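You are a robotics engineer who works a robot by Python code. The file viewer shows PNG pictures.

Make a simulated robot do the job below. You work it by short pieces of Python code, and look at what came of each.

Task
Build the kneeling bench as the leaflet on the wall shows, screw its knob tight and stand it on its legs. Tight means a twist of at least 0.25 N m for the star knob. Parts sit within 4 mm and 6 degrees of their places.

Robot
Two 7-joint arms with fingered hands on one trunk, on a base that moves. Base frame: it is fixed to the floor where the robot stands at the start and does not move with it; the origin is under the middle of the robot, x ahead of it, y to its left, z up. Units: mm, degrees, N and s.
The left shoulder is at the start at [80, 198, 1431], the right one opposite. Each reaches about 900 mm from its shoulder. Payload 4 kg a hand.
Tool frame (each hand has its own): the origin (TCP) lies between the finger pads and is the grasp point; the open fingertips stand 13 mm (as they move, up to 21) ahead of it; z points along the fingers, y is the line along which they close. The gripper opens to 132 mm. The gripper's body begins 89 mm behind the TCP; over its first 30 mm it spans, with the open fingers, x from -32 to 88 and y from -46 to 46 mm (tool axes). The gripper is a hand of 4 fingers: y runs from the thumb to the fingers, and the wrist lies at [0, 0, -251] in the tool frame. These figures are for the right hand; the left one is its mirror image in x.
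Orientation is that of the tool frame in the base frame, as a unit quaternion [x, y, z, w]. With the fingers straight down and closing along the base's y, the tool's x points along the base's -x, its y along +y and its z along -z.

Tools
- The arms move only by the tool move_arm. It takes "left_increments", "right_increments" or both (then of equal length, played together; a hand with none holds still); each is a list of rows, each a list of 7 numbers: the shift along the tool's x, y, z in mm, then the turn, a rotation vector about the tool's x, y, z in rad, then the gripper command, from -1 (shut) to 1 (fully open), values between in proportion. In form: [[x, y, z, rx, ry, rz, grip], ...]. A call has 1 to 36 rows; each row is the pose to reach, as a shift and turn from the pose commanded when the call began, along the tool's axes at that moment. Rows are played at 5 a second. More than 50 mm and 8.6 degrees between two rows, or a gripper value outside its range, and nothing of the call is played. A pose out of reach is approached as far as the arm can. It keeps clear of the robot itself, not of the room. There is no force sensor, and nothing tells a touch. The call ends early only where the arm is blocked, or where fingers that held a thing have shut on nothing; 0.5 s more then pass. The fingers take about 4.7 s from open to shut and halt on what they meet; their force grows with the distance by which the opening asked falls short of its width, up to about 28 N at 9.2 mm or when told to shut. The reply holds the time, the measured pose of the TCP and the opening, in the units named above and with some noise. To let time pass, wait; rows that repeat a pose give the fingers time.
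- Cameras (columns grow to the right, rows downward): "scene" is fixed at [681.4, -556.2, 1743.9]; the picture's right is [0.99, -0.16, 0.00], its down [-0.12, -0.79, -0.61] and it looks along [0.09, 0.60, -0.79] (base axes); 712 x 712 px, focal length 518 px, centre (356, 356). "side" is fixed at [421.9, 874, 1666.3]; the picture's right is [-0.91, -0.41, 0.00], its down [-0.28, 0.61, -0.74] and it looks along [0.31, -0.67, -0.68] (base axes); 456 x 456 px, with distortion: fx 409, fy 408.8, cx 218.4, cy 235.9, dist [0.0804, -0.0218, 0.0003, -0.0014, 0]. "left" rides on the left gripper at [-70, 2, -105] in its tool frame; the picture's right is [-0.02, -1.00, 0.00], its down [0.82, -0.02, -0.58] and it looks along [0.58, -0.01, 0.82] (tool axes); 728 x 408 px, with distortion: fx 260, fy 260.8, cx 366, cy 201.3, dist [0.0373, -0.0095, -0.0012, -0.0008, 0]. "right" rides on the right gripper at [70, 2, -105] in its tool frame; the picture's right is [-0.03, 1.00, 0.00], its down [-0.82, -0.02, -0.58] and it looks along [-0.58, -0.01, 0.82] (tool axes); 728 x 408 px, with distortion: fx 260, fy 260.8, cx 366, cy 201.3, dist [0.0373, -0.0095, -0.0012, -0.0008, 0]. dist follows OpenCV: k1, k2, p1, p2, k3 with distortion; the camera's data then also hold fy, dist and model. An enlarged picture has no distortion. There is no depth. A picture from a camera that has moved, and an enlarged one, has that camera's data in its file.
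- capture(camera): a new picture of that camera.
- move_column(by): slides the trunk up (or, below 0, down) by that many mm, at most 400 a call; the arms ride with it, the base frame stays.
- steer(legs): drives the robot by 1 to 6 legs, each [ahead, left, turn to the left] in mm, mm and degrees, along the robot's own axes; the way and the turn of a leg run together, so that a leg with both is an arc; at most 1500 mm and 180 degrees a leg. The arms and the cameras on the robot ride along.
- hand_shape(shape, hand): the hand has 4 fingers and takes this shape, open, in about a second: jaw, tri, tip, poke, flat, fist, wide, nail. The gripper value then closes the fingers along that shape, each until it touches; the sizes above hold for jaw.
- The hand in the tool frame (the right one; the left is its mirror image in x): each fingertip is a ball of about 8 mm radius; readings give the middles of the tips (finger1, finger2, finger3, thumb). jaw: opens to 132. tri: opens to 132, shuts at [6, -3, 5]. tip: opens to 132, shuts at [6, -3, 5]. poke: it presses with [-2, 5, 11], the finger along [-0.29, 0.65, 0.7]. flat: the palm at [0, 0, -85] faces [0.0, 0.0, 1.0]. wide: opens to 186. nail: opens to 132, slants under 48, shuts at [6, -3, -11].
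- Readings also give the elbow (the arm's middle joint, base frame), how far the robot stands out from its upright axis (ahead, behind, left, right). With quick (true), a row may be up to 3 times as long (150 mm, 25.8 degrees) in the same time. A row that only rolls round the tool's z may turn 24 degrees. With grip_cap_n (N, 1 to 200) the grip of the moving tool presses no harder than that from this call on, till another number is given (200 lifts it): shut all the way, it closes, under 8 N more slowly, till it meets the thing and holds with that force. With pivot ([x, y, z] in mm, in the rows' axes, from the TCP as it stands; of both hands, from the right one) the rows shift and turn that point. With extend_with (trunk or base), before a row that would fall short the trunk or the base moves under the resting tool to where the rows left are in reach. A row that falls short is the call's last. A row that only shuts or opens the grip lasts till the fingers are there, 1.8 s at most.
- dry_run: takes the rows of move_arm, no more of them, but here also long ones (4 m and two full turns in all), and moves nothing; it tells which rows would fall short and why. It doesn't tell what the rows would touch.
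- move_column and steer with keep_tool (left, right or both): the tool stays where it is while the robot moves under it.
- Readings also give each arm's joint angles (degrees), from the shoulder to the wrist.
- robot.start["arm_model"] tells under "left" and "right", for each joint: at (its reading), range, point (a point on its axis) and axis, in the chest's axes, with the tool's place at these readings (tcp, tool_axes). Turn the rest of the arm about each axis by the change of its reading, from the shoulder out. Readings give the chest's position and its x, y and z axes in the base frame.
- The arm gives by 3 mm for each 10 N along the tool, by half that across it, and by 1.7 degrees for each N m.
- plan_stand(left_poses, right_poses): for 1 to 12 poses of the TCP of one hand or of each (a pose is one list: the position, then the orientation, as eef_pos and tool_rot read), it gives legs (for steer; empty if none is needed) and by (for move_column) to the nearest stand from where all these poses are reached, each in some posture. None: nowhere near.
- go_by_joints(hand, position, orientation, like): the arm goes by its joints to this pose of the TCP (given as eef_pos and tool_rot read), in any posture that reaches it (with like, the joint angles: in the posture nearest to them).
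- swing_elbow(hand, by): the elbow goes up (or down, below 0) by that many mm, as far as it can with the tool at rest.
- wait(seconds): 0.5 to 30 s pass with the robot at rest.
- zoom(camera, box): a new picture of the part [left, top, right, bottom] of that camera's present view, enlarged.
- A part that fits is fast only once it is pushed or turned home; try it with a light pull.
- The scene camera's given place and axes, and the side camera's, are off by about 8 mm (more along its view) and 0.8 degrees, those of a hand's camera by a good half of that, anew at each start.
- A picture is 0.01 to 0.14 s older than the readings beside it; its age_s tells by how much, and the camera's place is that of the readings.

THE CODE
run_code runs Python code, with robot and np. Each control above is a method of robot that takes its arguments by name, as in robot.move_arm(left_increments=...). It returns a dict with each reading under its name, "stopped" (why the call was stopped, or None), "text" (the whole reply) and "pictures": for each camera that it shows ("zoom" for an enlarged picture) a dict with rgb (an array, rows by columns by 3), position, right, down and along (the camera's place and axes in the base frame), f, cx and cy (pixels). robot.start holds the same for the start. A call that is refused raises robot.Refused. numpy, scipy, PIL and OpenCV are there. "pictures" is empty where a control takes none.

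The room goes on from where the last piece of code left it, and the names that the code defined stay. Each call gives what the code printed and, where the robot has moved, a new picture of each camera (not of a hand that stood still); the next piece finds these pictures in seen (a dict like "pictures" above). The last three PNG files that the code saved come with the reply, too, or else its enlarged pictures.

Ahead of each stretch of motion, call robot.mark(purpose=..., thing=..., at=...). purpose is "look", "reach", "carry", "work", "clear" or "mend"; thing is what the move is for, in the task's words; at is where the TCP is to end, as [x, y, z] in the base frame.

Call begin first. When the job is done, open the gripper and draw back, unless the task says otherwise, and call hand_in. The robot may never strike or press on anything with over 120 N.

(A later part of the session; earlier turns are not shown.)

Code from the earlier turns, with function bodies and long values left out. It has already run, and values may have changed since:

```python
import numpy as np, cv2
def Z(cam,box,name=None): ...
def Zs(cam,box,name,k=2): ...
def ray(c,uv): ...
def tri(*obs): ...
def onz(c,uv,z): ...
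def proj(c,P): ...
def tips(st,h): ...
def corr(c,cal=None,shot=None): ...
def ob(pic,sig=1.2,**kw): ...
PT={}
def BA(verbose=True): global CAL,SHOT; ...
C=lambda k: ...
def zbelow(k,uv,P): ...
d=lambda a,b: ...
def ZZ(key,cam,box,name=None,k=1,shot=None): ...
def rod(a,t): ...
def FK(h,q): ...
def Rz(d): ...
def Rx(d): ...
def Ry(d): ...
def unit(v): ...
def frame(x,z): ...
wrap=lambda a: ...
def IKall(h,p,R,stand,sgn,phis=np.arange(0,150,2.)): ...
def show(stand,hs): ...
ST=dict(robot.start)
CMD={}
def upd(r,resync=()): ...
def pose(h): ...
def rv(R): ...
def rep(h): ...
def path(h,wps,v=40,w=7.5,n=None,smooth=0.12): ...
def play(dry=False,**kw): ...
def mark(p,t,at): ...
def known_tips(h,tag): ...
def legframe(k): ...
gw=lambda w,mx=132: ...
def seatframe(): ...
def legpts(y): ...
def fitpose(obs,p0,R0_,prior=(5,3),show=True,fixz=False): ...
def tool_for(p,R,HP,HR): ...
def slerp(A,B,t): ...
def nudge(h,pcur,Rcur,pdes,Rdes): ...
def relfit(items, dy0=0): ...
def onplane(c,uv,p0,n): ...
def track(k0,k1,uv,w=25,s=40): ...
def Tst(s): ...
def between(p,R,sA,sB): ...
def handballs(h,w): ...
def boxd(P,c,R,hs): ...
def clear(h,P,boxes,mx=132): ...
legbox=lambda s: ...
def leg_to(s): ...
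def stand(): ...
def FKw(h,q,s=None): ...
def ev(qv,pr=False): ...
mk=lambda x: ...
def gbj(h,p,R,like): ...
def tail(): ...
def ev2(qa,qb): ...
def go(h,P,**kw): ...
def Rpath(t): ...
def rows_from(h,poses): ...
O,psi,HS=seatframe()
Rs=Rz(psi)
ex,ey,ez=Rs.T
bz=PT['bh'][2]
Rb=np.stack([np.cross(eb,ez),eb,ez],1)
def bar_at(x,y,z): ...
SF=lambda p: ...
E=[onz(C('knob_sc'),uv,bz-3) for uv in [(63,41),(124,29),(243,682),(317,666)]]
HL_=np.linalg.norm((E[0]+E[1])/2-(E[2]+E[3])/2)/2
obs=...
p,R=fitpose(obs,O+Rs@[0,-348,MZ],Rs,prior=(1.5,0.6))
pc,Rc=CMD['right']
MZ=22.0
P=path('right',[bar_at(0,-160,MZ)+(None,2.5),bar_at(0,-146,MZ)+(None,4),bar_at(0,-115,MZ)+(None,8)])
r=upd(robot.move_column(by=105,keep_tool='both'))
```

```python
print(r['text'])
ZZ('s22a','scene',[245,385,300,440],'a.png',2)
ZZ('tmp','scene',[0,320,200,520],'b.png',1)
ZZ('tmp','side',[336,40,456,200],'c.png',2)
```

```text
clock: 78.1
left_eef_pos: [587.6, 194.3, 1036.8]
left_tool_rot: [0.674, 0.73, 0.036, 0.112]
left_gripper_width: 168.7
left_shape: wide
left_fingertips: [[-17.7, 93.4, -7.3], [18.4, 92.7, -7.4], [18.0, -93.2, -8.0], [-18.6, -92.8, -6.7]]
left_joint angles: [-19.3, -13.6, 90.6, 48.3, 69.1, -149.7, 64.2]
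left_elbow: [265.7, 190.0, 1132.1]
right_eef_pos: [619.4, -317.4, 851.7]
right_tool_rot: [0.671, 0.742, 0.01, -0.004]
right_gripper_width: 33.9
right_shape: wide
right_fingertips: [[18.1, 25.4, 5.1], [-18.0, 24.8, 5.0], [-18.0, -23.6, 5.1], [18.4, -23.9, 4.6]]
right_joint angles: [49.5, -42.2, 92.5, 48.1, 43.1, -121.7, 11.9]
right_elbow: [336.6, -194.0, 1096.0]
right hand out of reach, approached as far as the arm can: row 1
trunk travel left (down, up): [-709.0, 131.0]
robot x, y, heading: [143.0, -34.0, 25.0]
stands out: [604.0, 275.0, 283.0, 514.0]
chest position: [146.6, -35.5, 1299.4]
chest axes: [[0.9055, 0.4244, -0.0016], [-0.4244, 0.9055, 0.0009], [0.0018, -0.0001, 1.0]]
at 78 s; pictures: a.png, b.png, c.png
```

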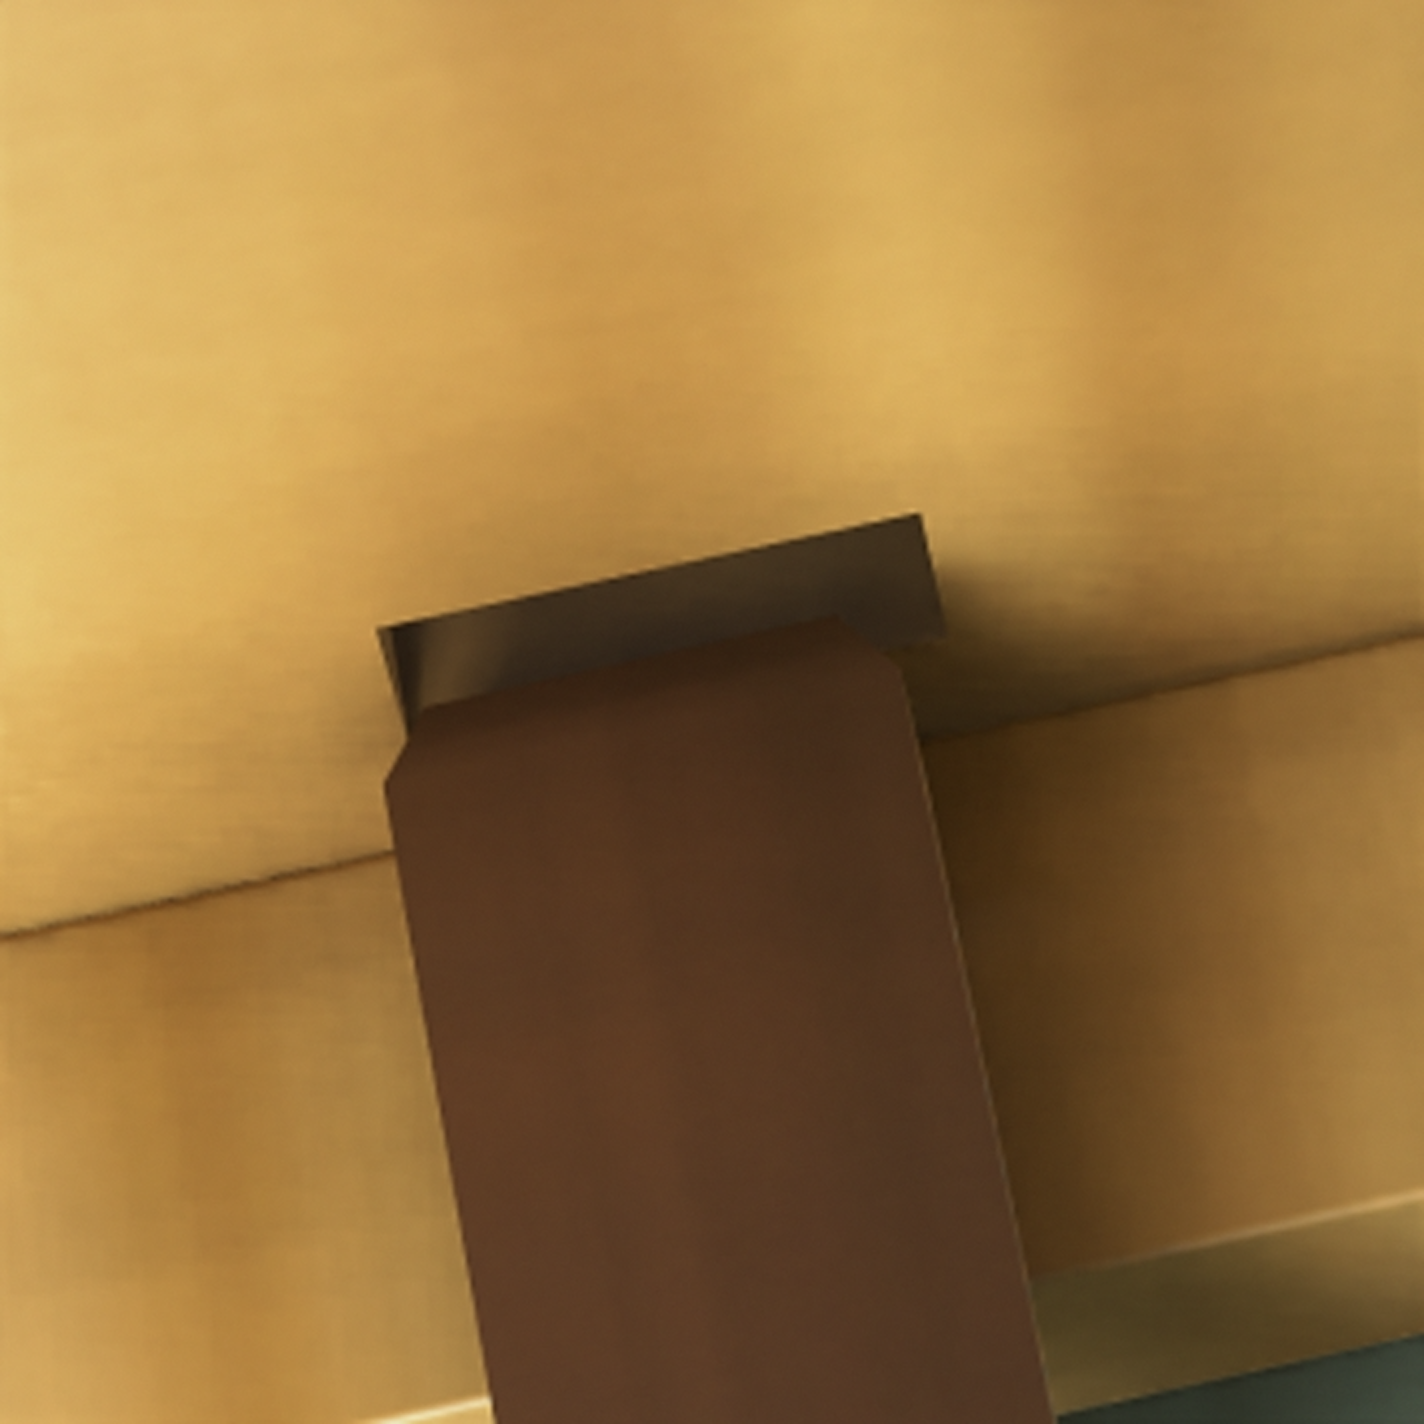

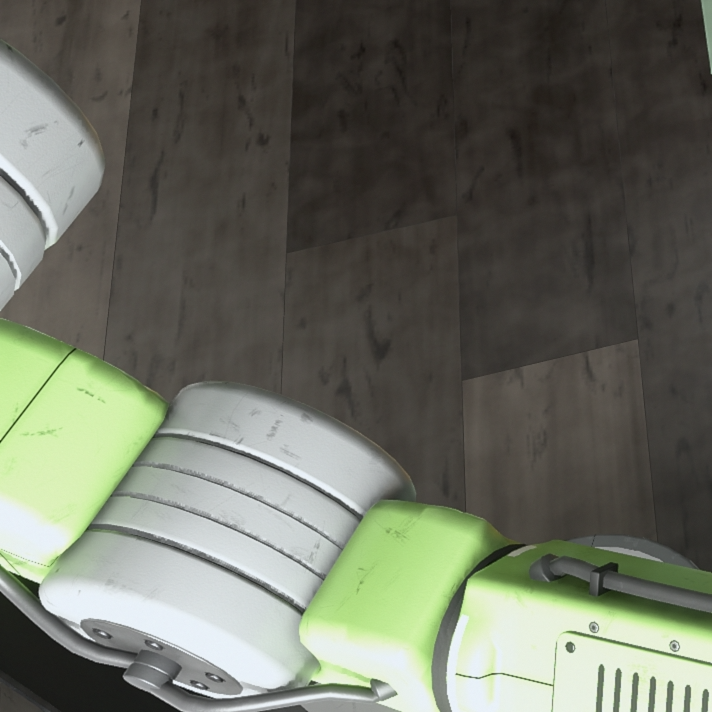

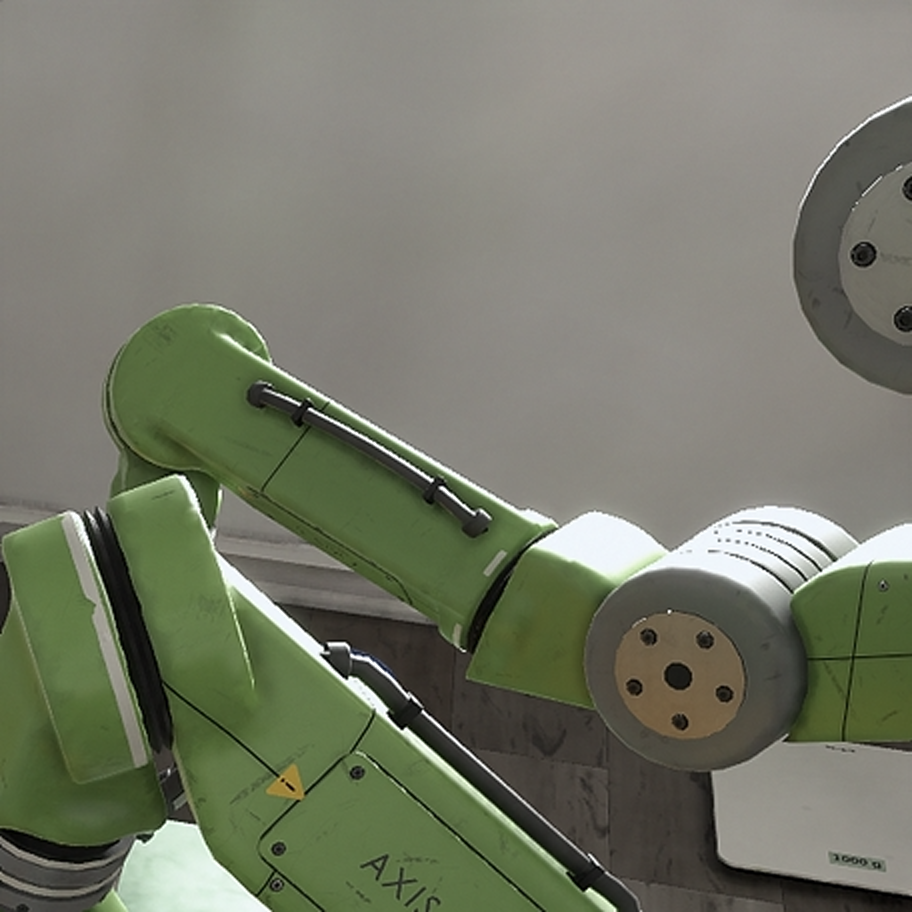

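```python
r=upd(robot.swing_elbow(hand='right',by=-60)); rep('right'); print(ST['right_elbow']); print([l for l in r['text'].split('\n') if 'reach' in l or 'elbow' in l])
if ST['right_joint angles'][1]>-36:
    r=upd(robot.move_column(by=100,keep_tool='both')); rep('right'); rep('left'); print(ST['right_elbow']); print([l for l in r['text'].split('\n') if 'reach' in l])
for y in (-163,-80,0,72):
    p_,R_=bar_at(0,y,MZ); o=IKall('right',p_,R_,stand(),-1)
    print(y,[(q[[0,1,5]].round().astype(int).tolist(),int(FKw('right',q)[2][3][2])) for q in o[::3]])
ZZ('s23a','scene',[245,385,300,440],'a.png',2)
```

```text
right t=79.0 p=[ 619.4 -317.4  851.7] w=33.9 q=[  49.5  -42.2   92.5   48.1   43.1 -121.7   11.9] chest=[ 146.5  -35.5 1299.4] err=[ 0.5 -0.1 -2.4] rot=[0.01, -0.16, -0.0]
[336.6, -194.0, 1096.0]
['left_elbow: [265.7, 190.0, 1132.1]', 'right_elbow: [336.6, -194.0, 1096.0]']
-163 [([49, -41, -122], 1096), ([49, -35, -131], 1064), ([49, -26, -143], 1032), ([49, -15, -157], 1001)]
-80 [([36, -51, -121], 1096), ([36, -43, -131], 1064), ([36, -34, -142], 1032), ([36, -23, -156], 1001)]
0 [([21, -54, -121], 1096), ([21, -46, -130], 1064), ([21, -37, -141], 1032), ([21, -25, -155], 1001)]
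72 [([8, -52, -120], 1096), ([8, -45, -130], 1064), ([8, -35, -141], 1032), ([8, -24, -155], 1001)]
at 79 s; pictures: scene, side, a.png
```

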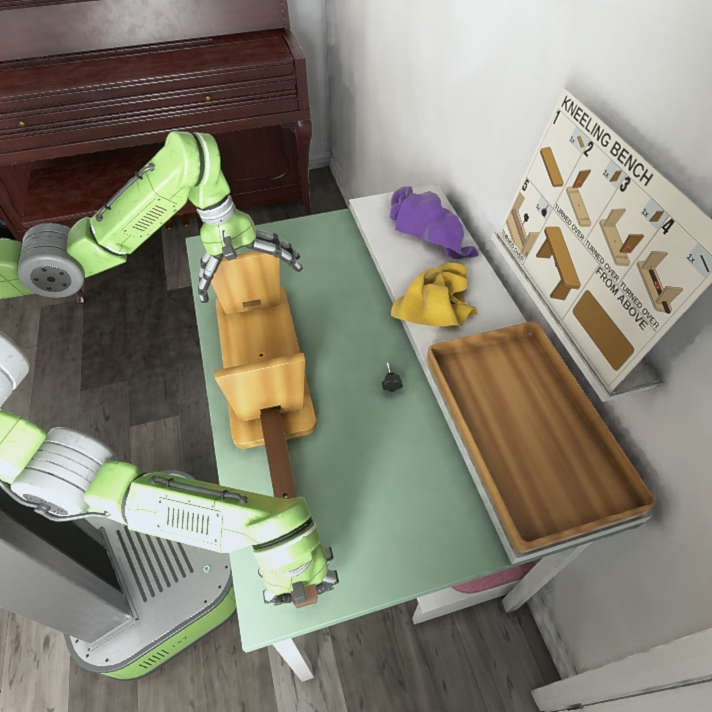

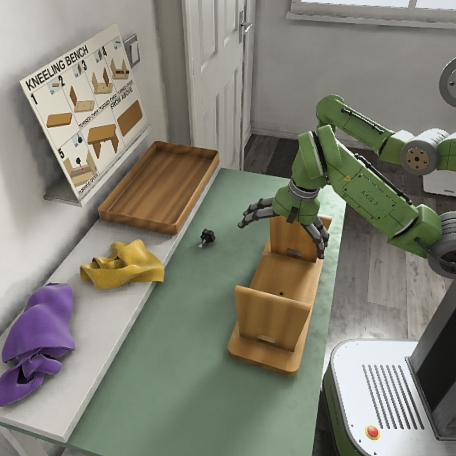

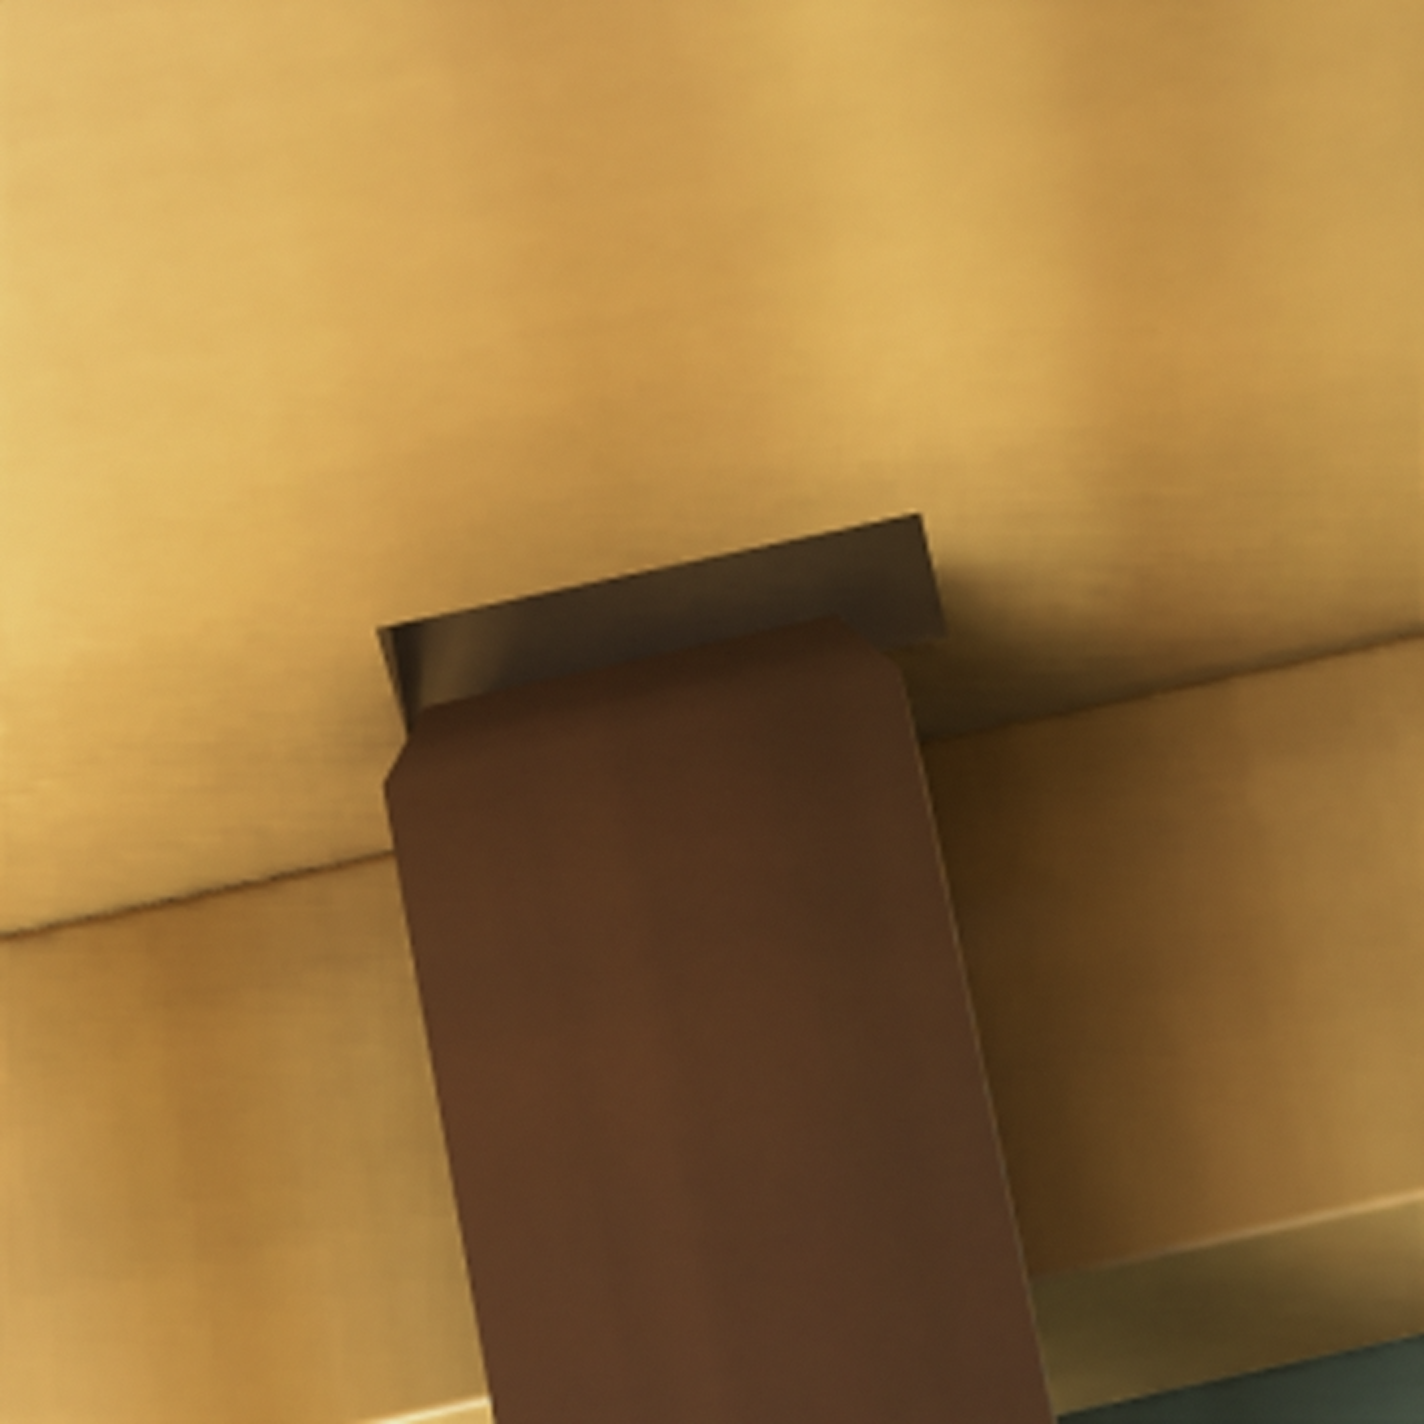

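```python
print(r['text'].split('\n')[13:])
r=upd(robot.steer(legs=[leg_to((53,-34,25))],keep_tool='both')); rep('right'); rep('left'); print(r['text'].split('\n')[13:])
ZZ('s23a','scene',[245,385,300,440],'a.png',2)
```

```text
['right_joint angles: [49.5, -42.2, 92.5, 48.1, 43.1, -121.7, 11.9]', 'right_elbow: [336.6, -194.0, 1096.0]', 'trunk travel left (down, up): [-709.0, 131.0]', 'robot x, y, heading: [143.0, -34.0, 25.0]', 'stands out: [604.0, 275.0, 283.0, 514.0]', 'chest position: [146.5, -35.5, 1299.4]', 'chest axes: [[0.9055, 0.4244, -0.0016], [-0.4244, 0.9055, 0.0009], [0.0018, -0.0001, 1.0]]']
right t=81.6 p=[ 620.8 -316.5  850.8] w=33.9 q=[  44.5  -15.8   81.8   31.2   42.  -119.7   15.6] chest=[  58.6  -35.  1298.9] err=[ 1.9  0.8 -3.3] rot=[0.0, 0.0, 0.0]
left t=81.6 p=[ 588.8  194.6 1035.5] w=168.7 q=[ -20.3   13.8   70.4   36.6   60.9 -140.    56.8] chest=[  58.6  -35.  1298.9] err=[ 1.2  0.  -1.1] rot=[-0.01, 0.16, -0.01]
['right_joint angles: [44.5, -15.8, 81.8, 31.2, 42.0, -119.7, 15.6]', 'right_elbow: [324.2, -221.3, 1104.9]', 'trunk travel left (down, up): [-709.0, 131.0]', 'robot x, y, heading: [52.8, -30.8, 25.3]', 'stands out: [686.0, 275.0, 283.0, 554.0]', 'chest position: [58.6, -35.0, 1298.9]', 'chest axes: [[0.9055, 0.4244, -0.0027], [-0.4244, 0.9055, 0.0015], [0.0031, -0.0002, 1.0]]']
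at 82 s; pictures: scene, side, a.png
```

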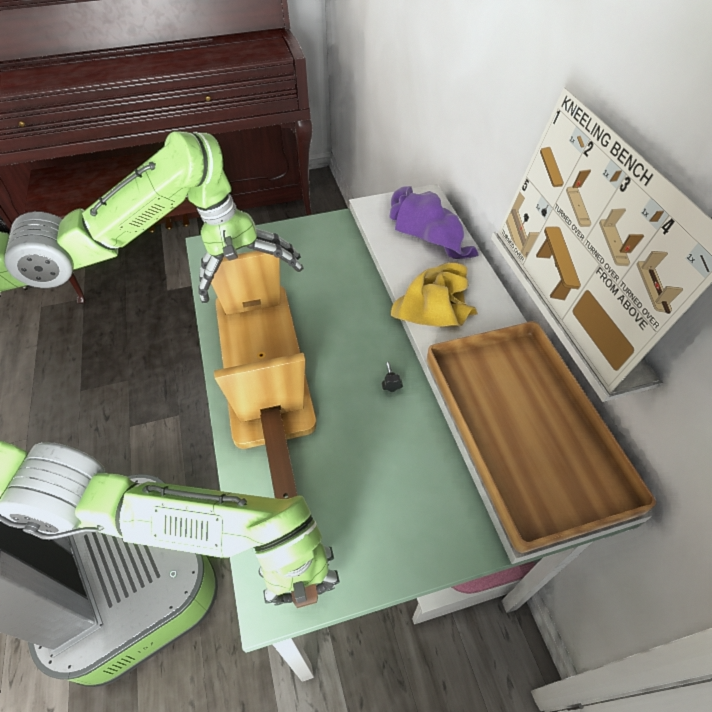

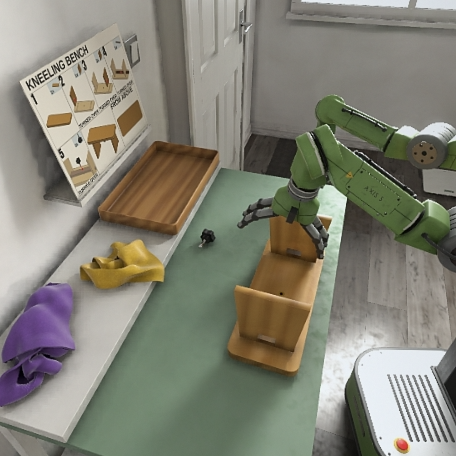

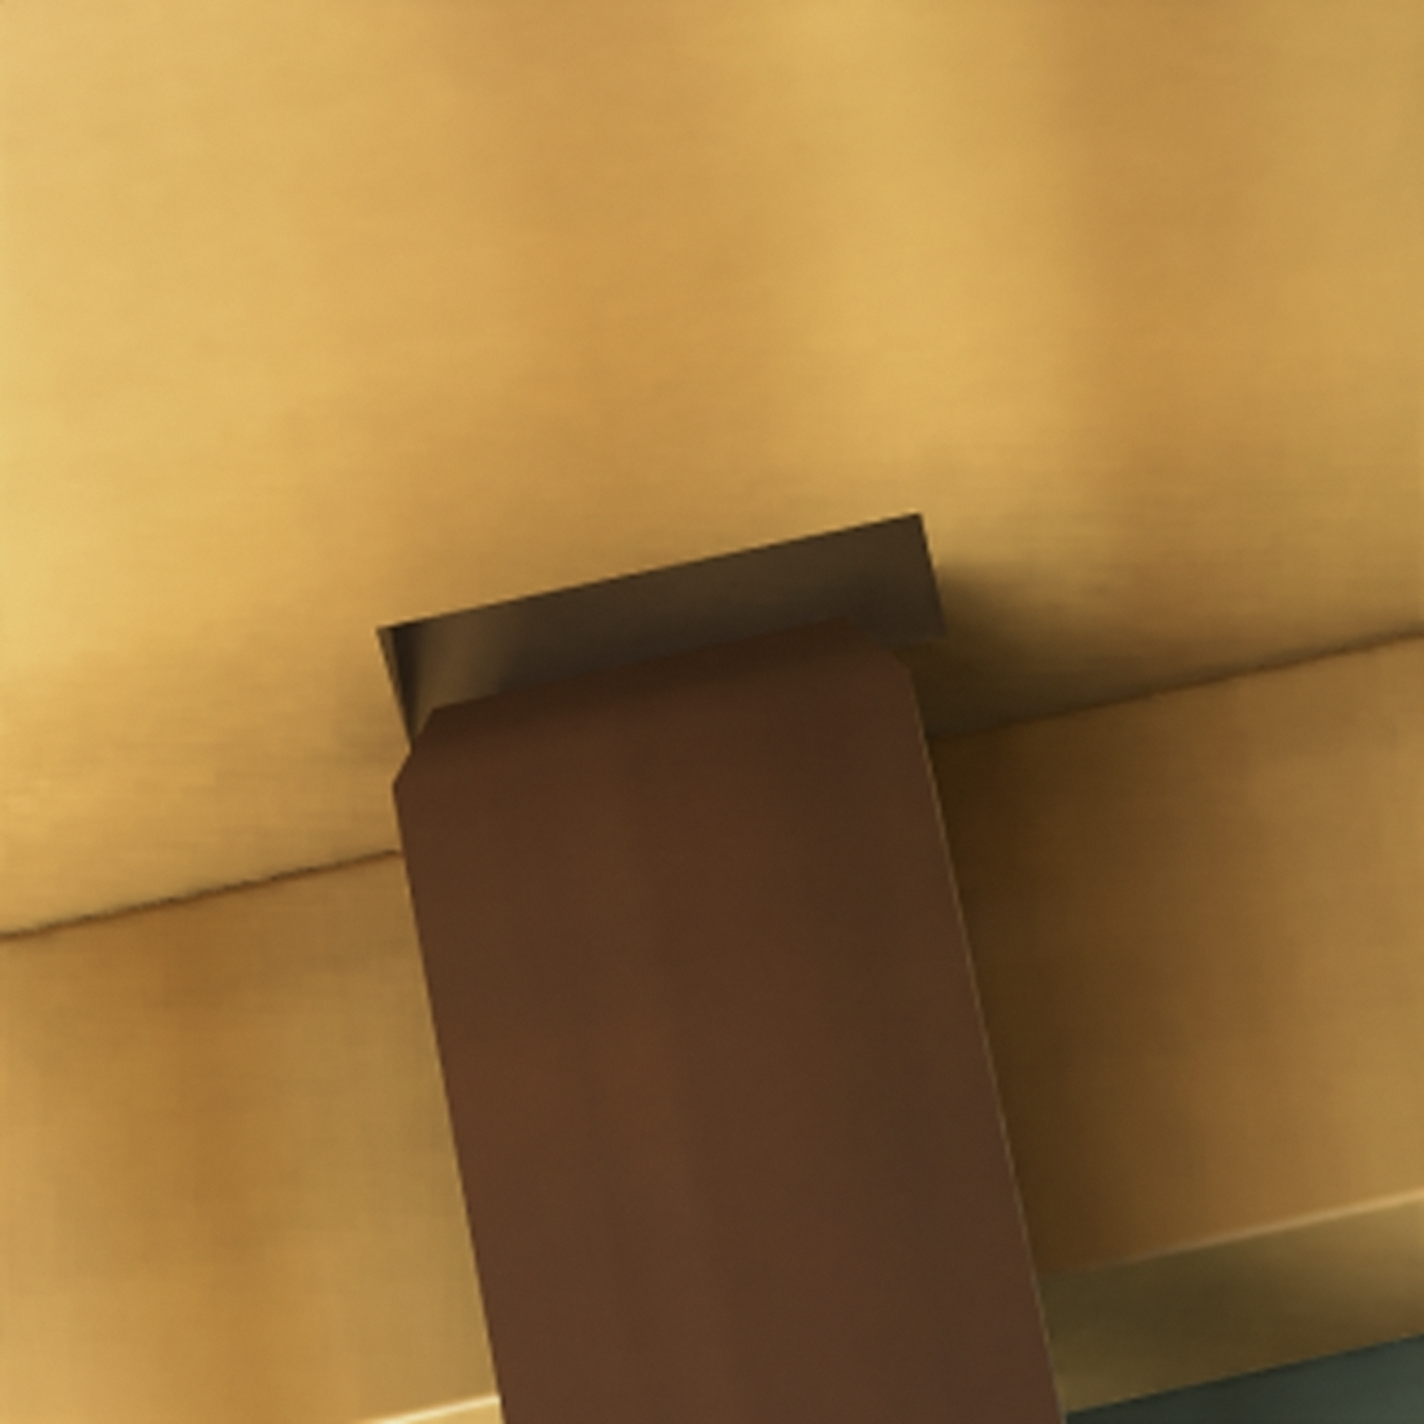

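```python
ZZ('s23c','scene',[258,458,308,508],'a.png',1)
ZZ('s23d','scene',[282,570,332,620],'b.png',1)
ZZ('s23e','right',[280,150,460,270],None,2,'s23')
def barfit(t):
    ob0=[('a',[-16,HL_,5],(487,678),2),('a',[16,HL_,5],(899,594),2),('c',[0,0,8],(409.5,528.5),1),('d',[-16,-HL_,5],(200,534),1.5),('d',[16,-HL_,5],(486,460),1.5),('e',[-16,-HL_,5],(537,727),10),('e',[16,-HL_,5],(919,721),10)]
    obs=[]
    for k,X,uv,s in ob0:
        d_=track('s20'+k,t+k,uv,w=42 if k=='c' else 22,s=90 if k=='a' else 55); print(k,d_+uv); obs.append((t+k,X,d_+uv,s))
    return obs
obs=barfit('s23')
obs[0]=('s23a',[-16,HL_,5],(434,708),2); obs[1]=('s23a',[16,HL_,5],(846,617),2)
p,R=fitpose(obs,O+Rs@[0,-348,MZ],Rs,prior=(2,0.8))
print(SF(p),SF(p+R@[0,HL_,0]),SF(p-R@[0,HL_,0]),np.round(rv(Rs.T@R),2).tolist())
```

```text
a [439.  705.6]
a [887.7 651.2]
c [395.7 532.3]
d [207.6 527.7]
d [492.3 449.2]
e [537.2 729. ]
e [919.  722.9]
res [ 0.3 -0.  -0.2  0.   0.1 -0.1  0.2  0.6 -0.9 -0.4  1.7  0.1  1.5 -0.3]
[  -0.1 -348.7   21.6] [  -2.  -163.8   20.9] [   1.7 -533.6   22.4] [-0.22, 0.31, 0.57]
at 82 s; pictures: a.png, b.png
```

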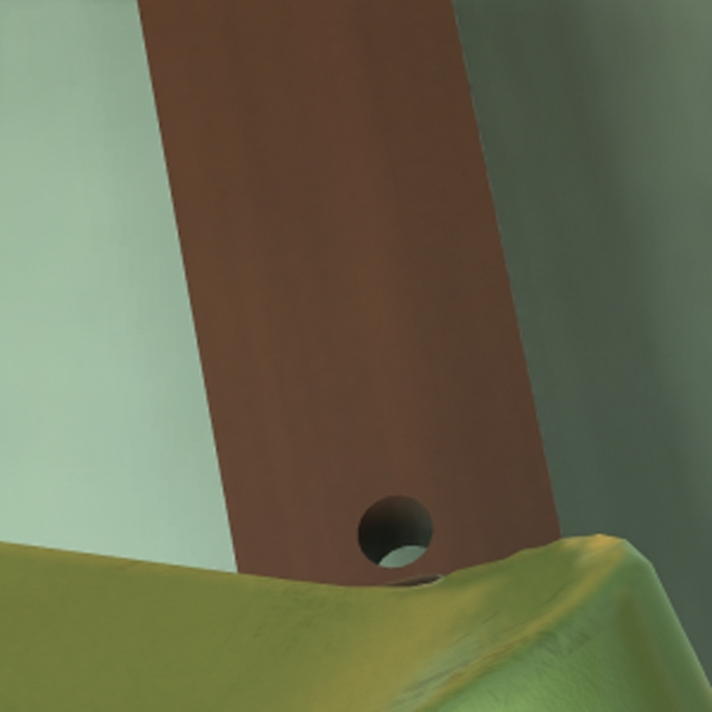

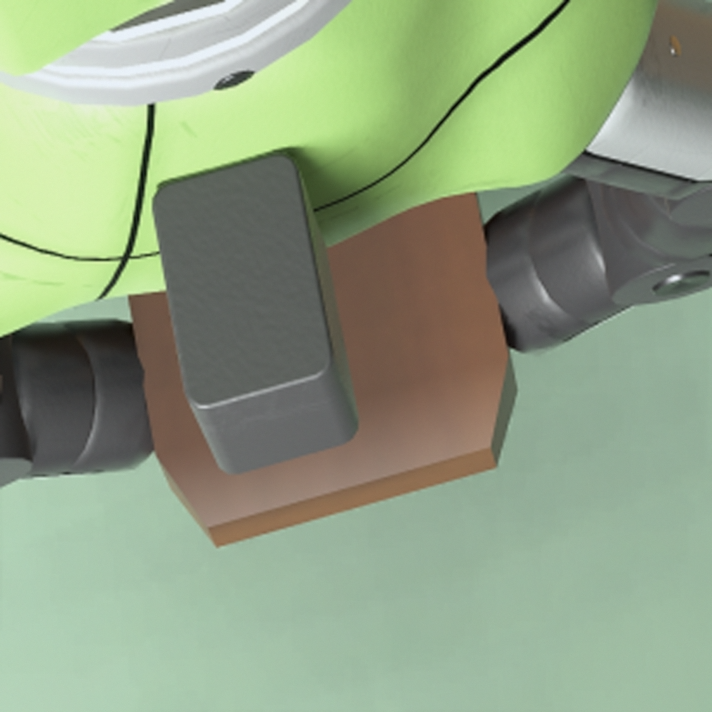

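```python
CMD['right']=pose('right'); CMD['left']=pose('left')
pc,Rc=CMD['right']; BP,BR=Rc.T@(p+R@[0,HL_,0]-pc),Rc.T@R
MZ=21.8
mark('carry','bar',bar_at(0,70,MZ)[0])
P=path('right',[bar_at(0,-160,MZ)+(None,2.5),bar_at(0,-146,MZ)+(None,4),bar_at(0,-110,MZ)+(None,9)])
r=go('right',P)
ZZ('s24a','scene',[212,325,330,443],'a.png',2)
ZZ('s24b','side',[268,232,318,282],'b.png',2)
for uv in [(1104,336),(1126,424),(828,963),(595,364)]: print(track('s21a','s24a',uv))
```

```text
10 rows: every row is in reach
right fingertips at the last pose, as now bent (base frame): [[636.0, -244.0, 847.0], [640.0, -280.0, 846.0], [591.0, -284.0, 845.0], [588.0, -248.0, 846.0]]
right t=83.8 p=[ 613.1 -264.5  851.8] w=33.7 q=[  38.   -22.7   85.1   36.    43.  -121.2   23.7] chest=[  57.9  -34.9 1295.5] err=[-1.3 -1.4  1.4] rot=[-0.16, 0.06, 0.09]
[-0.  -0.2]
[ 0.1 -0.1]
[-0.2 -0.2]
[-0.  0.]
at 84 s; pictures: scene, right, side, a.png, b.png
```

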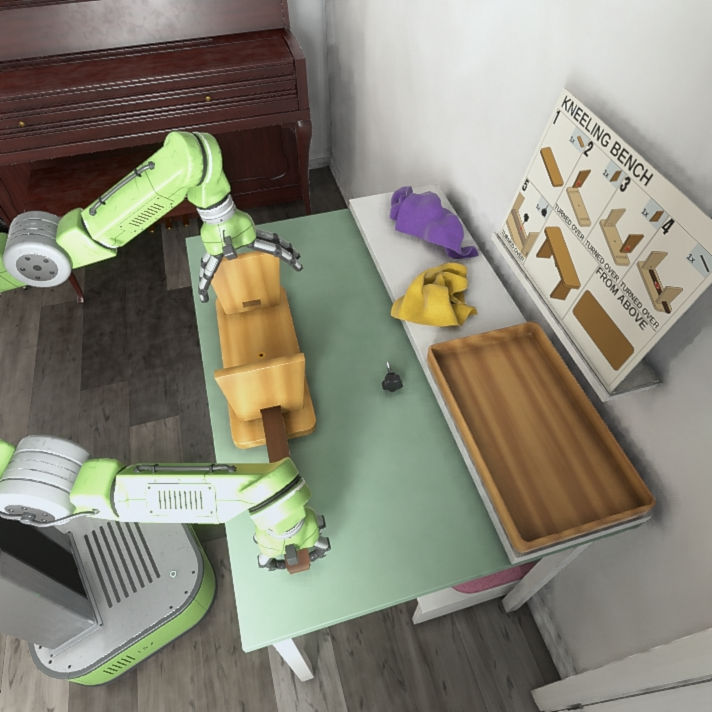

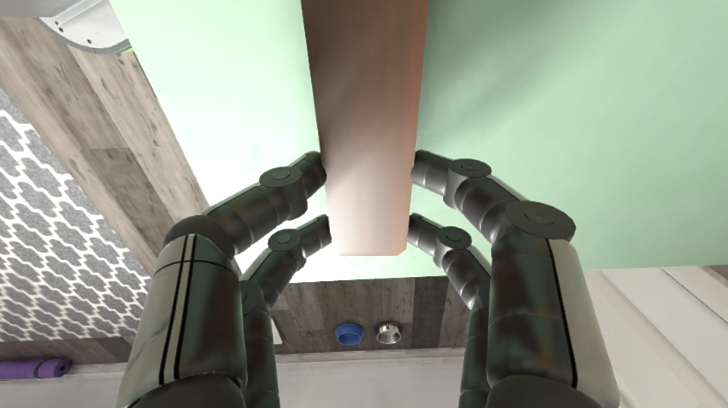

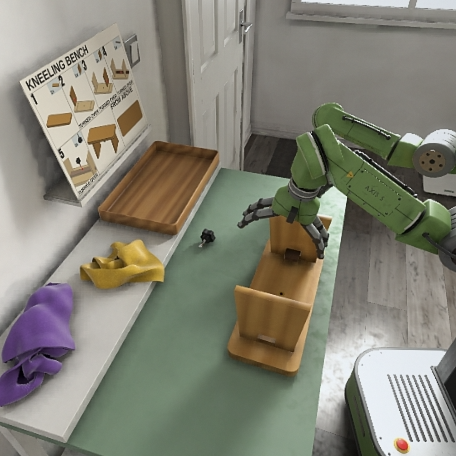

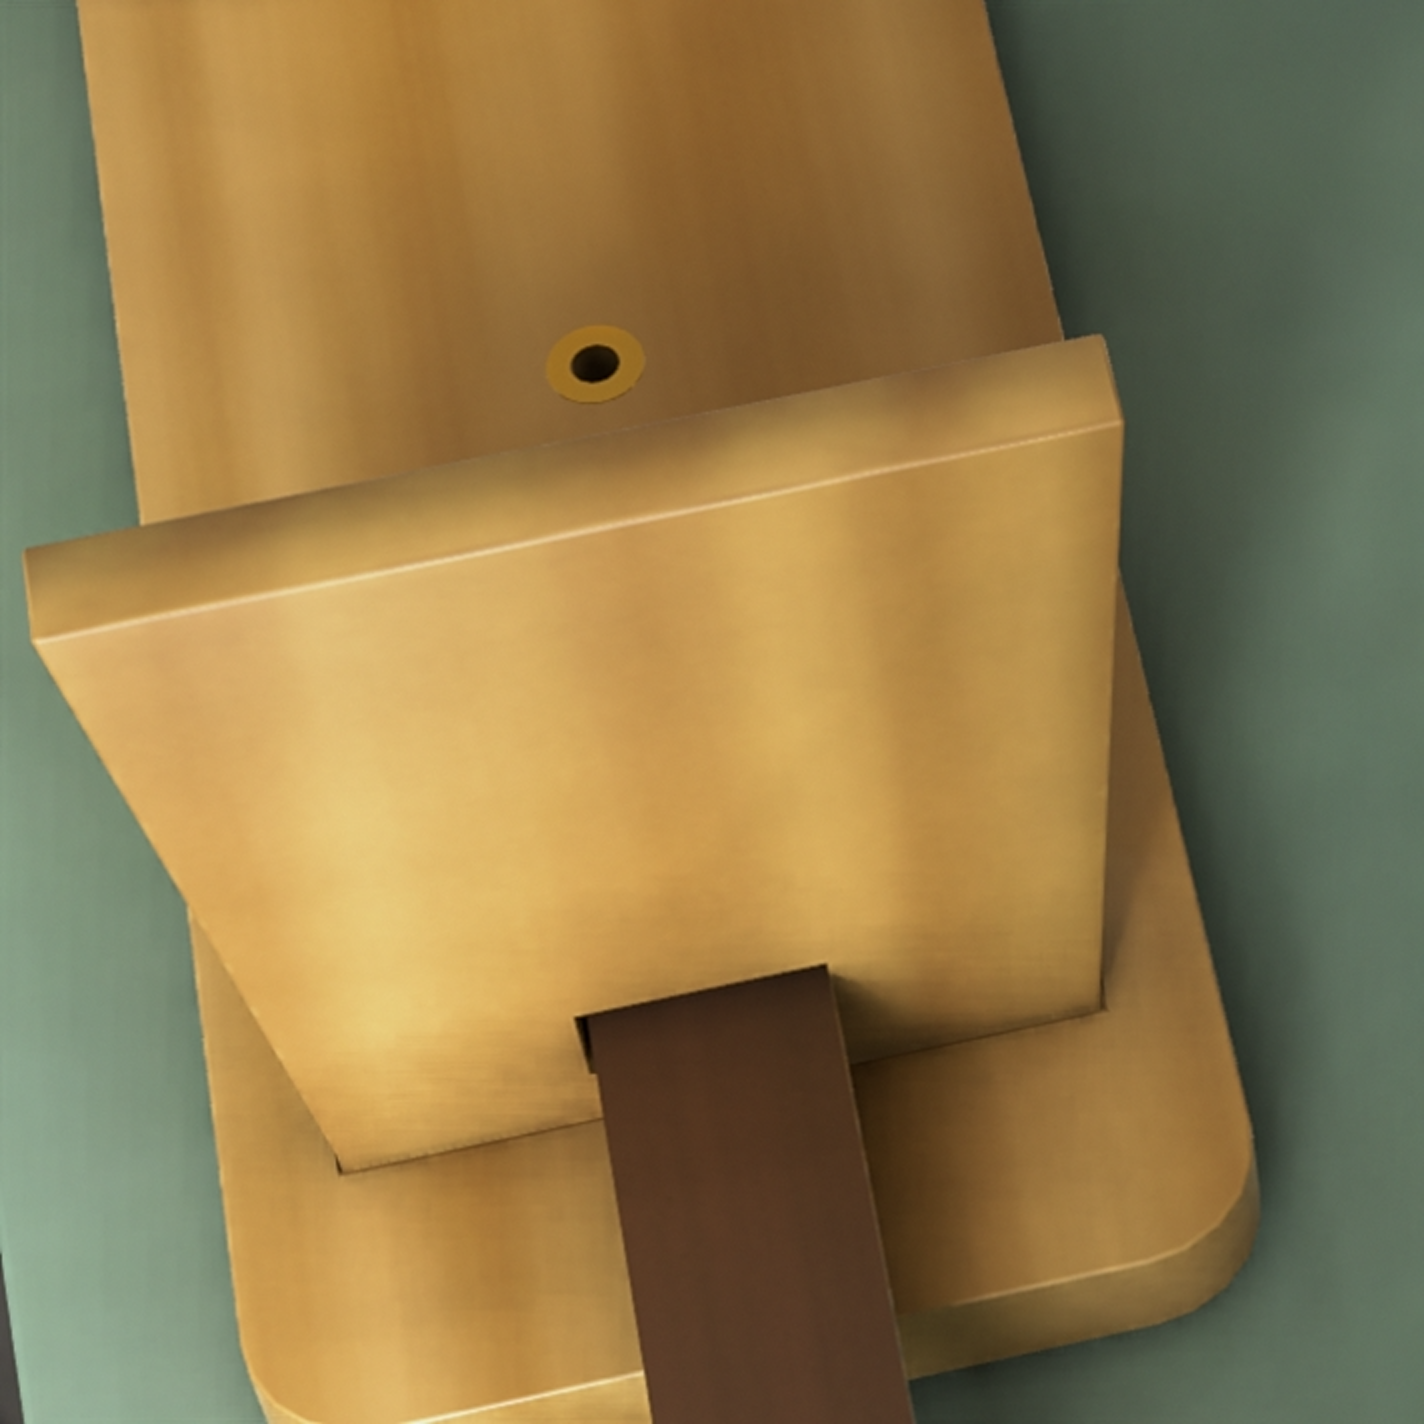

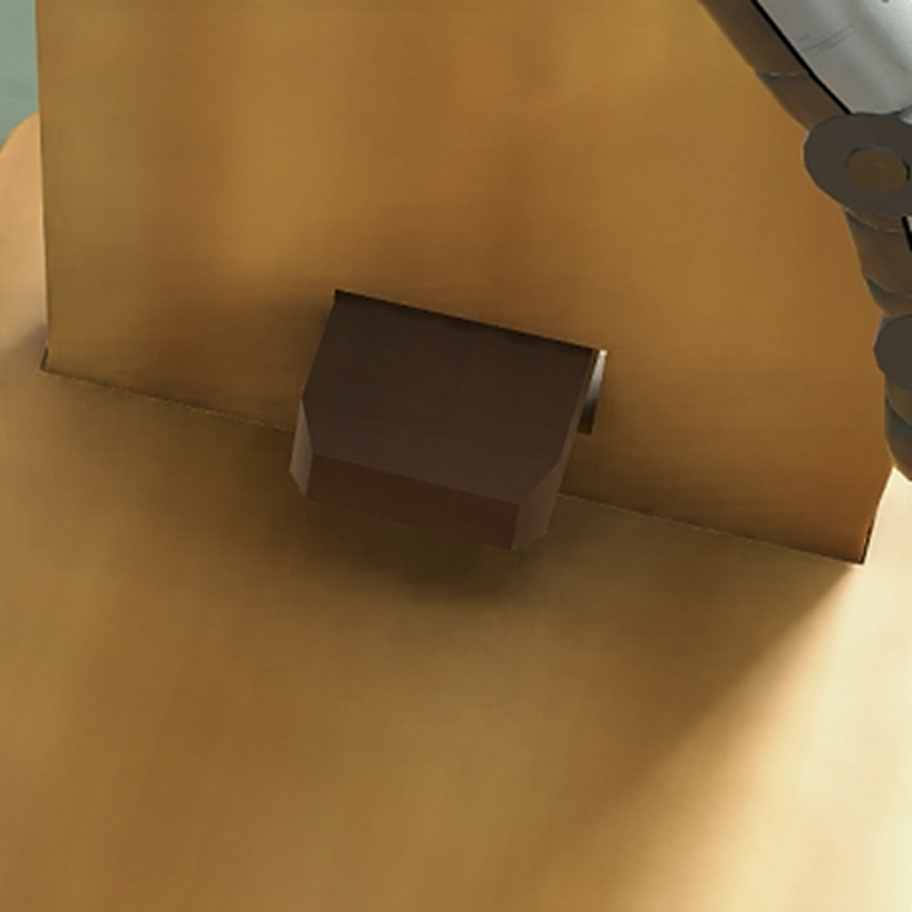

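```python
RL=frame(ey,-ez); YL=-37
PR=path('right',[bar_at(-0.7,-85,MZ+0.5),bar_at(-0.5,72,MZ+0.2)],n=18)
PL=path('left',[(O+Rs@[3,-18,160],RL,gw(125,186)),(O+Rs@[0,YL+6,58],RL,gw(64,186))],v=20,n=18)
print(clear('left',PL,[legbox(1),legbox(-1)],186),clear('right',PR,[legbox(-1)],186))
r=play(dry=True,left=PL,right=PR)
if 'fall short' not in r['text']:
    r=play(left=PL,right=PR); print(SF(pose('left')[0]),SF(pose('right')[0]))
    ZZ('s25a','left',[240,150,500,400],'a.png',2,'s25')
    ZZ('s25b','side',[240,225,330,315],'b.png',2)
```

```text
[105, 109, 114, 110, 104, 100, 96, 92, 83, 73, 63, 53, 43, 34, 25, 19, 16, 16] [188, 179, 168, 156, 145, 134, 122, 111, 99, 88, 77, 65, 54, 43, 31, 20, 13, 11]
18 rows: every row is in reach
left fingertips at the last pose, as now bent (base frame): [[669.0, 139.0, 888.0], [666.0, 174.0, 888.0], [481.0, 157.0, 888.0], [484.0, 121.0, 888.0]]
right fingertips at the last pose, as now bent (base frame): [[619.0, -62.0, 847.0], [622.0, -98.0, 846.0], [573.0, -103.0, 845.0], [570.0, -66.0, 846.0]]
left t=88.5 p=[574.2 149.  881.8] w=63.0 q=[ -28.5   18.3   51.8   30.6   43.7 -125.    52.3] chest=[  57.9  -34.6 1295.5] err=[-1.5  1.7  0.9] rot=[0.09, -0.24, -0.09]
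right t=88.5 p=[594.7 -81.8 851.2] w=33.7 q=[  11.6  -29.4   91.6   34.7   40.9 -118.    48.1] chest=[  57.9  -34.6 1295.5] err=[-2.2  0.2  0.6] rot=[-0.16, 0.06, 0.09]
[ -1.3 -29.2  58.9] [  -2.5 -260.9   28.3]
at 89 s; pictures: scene, right, left, side, a.png, b.png
```

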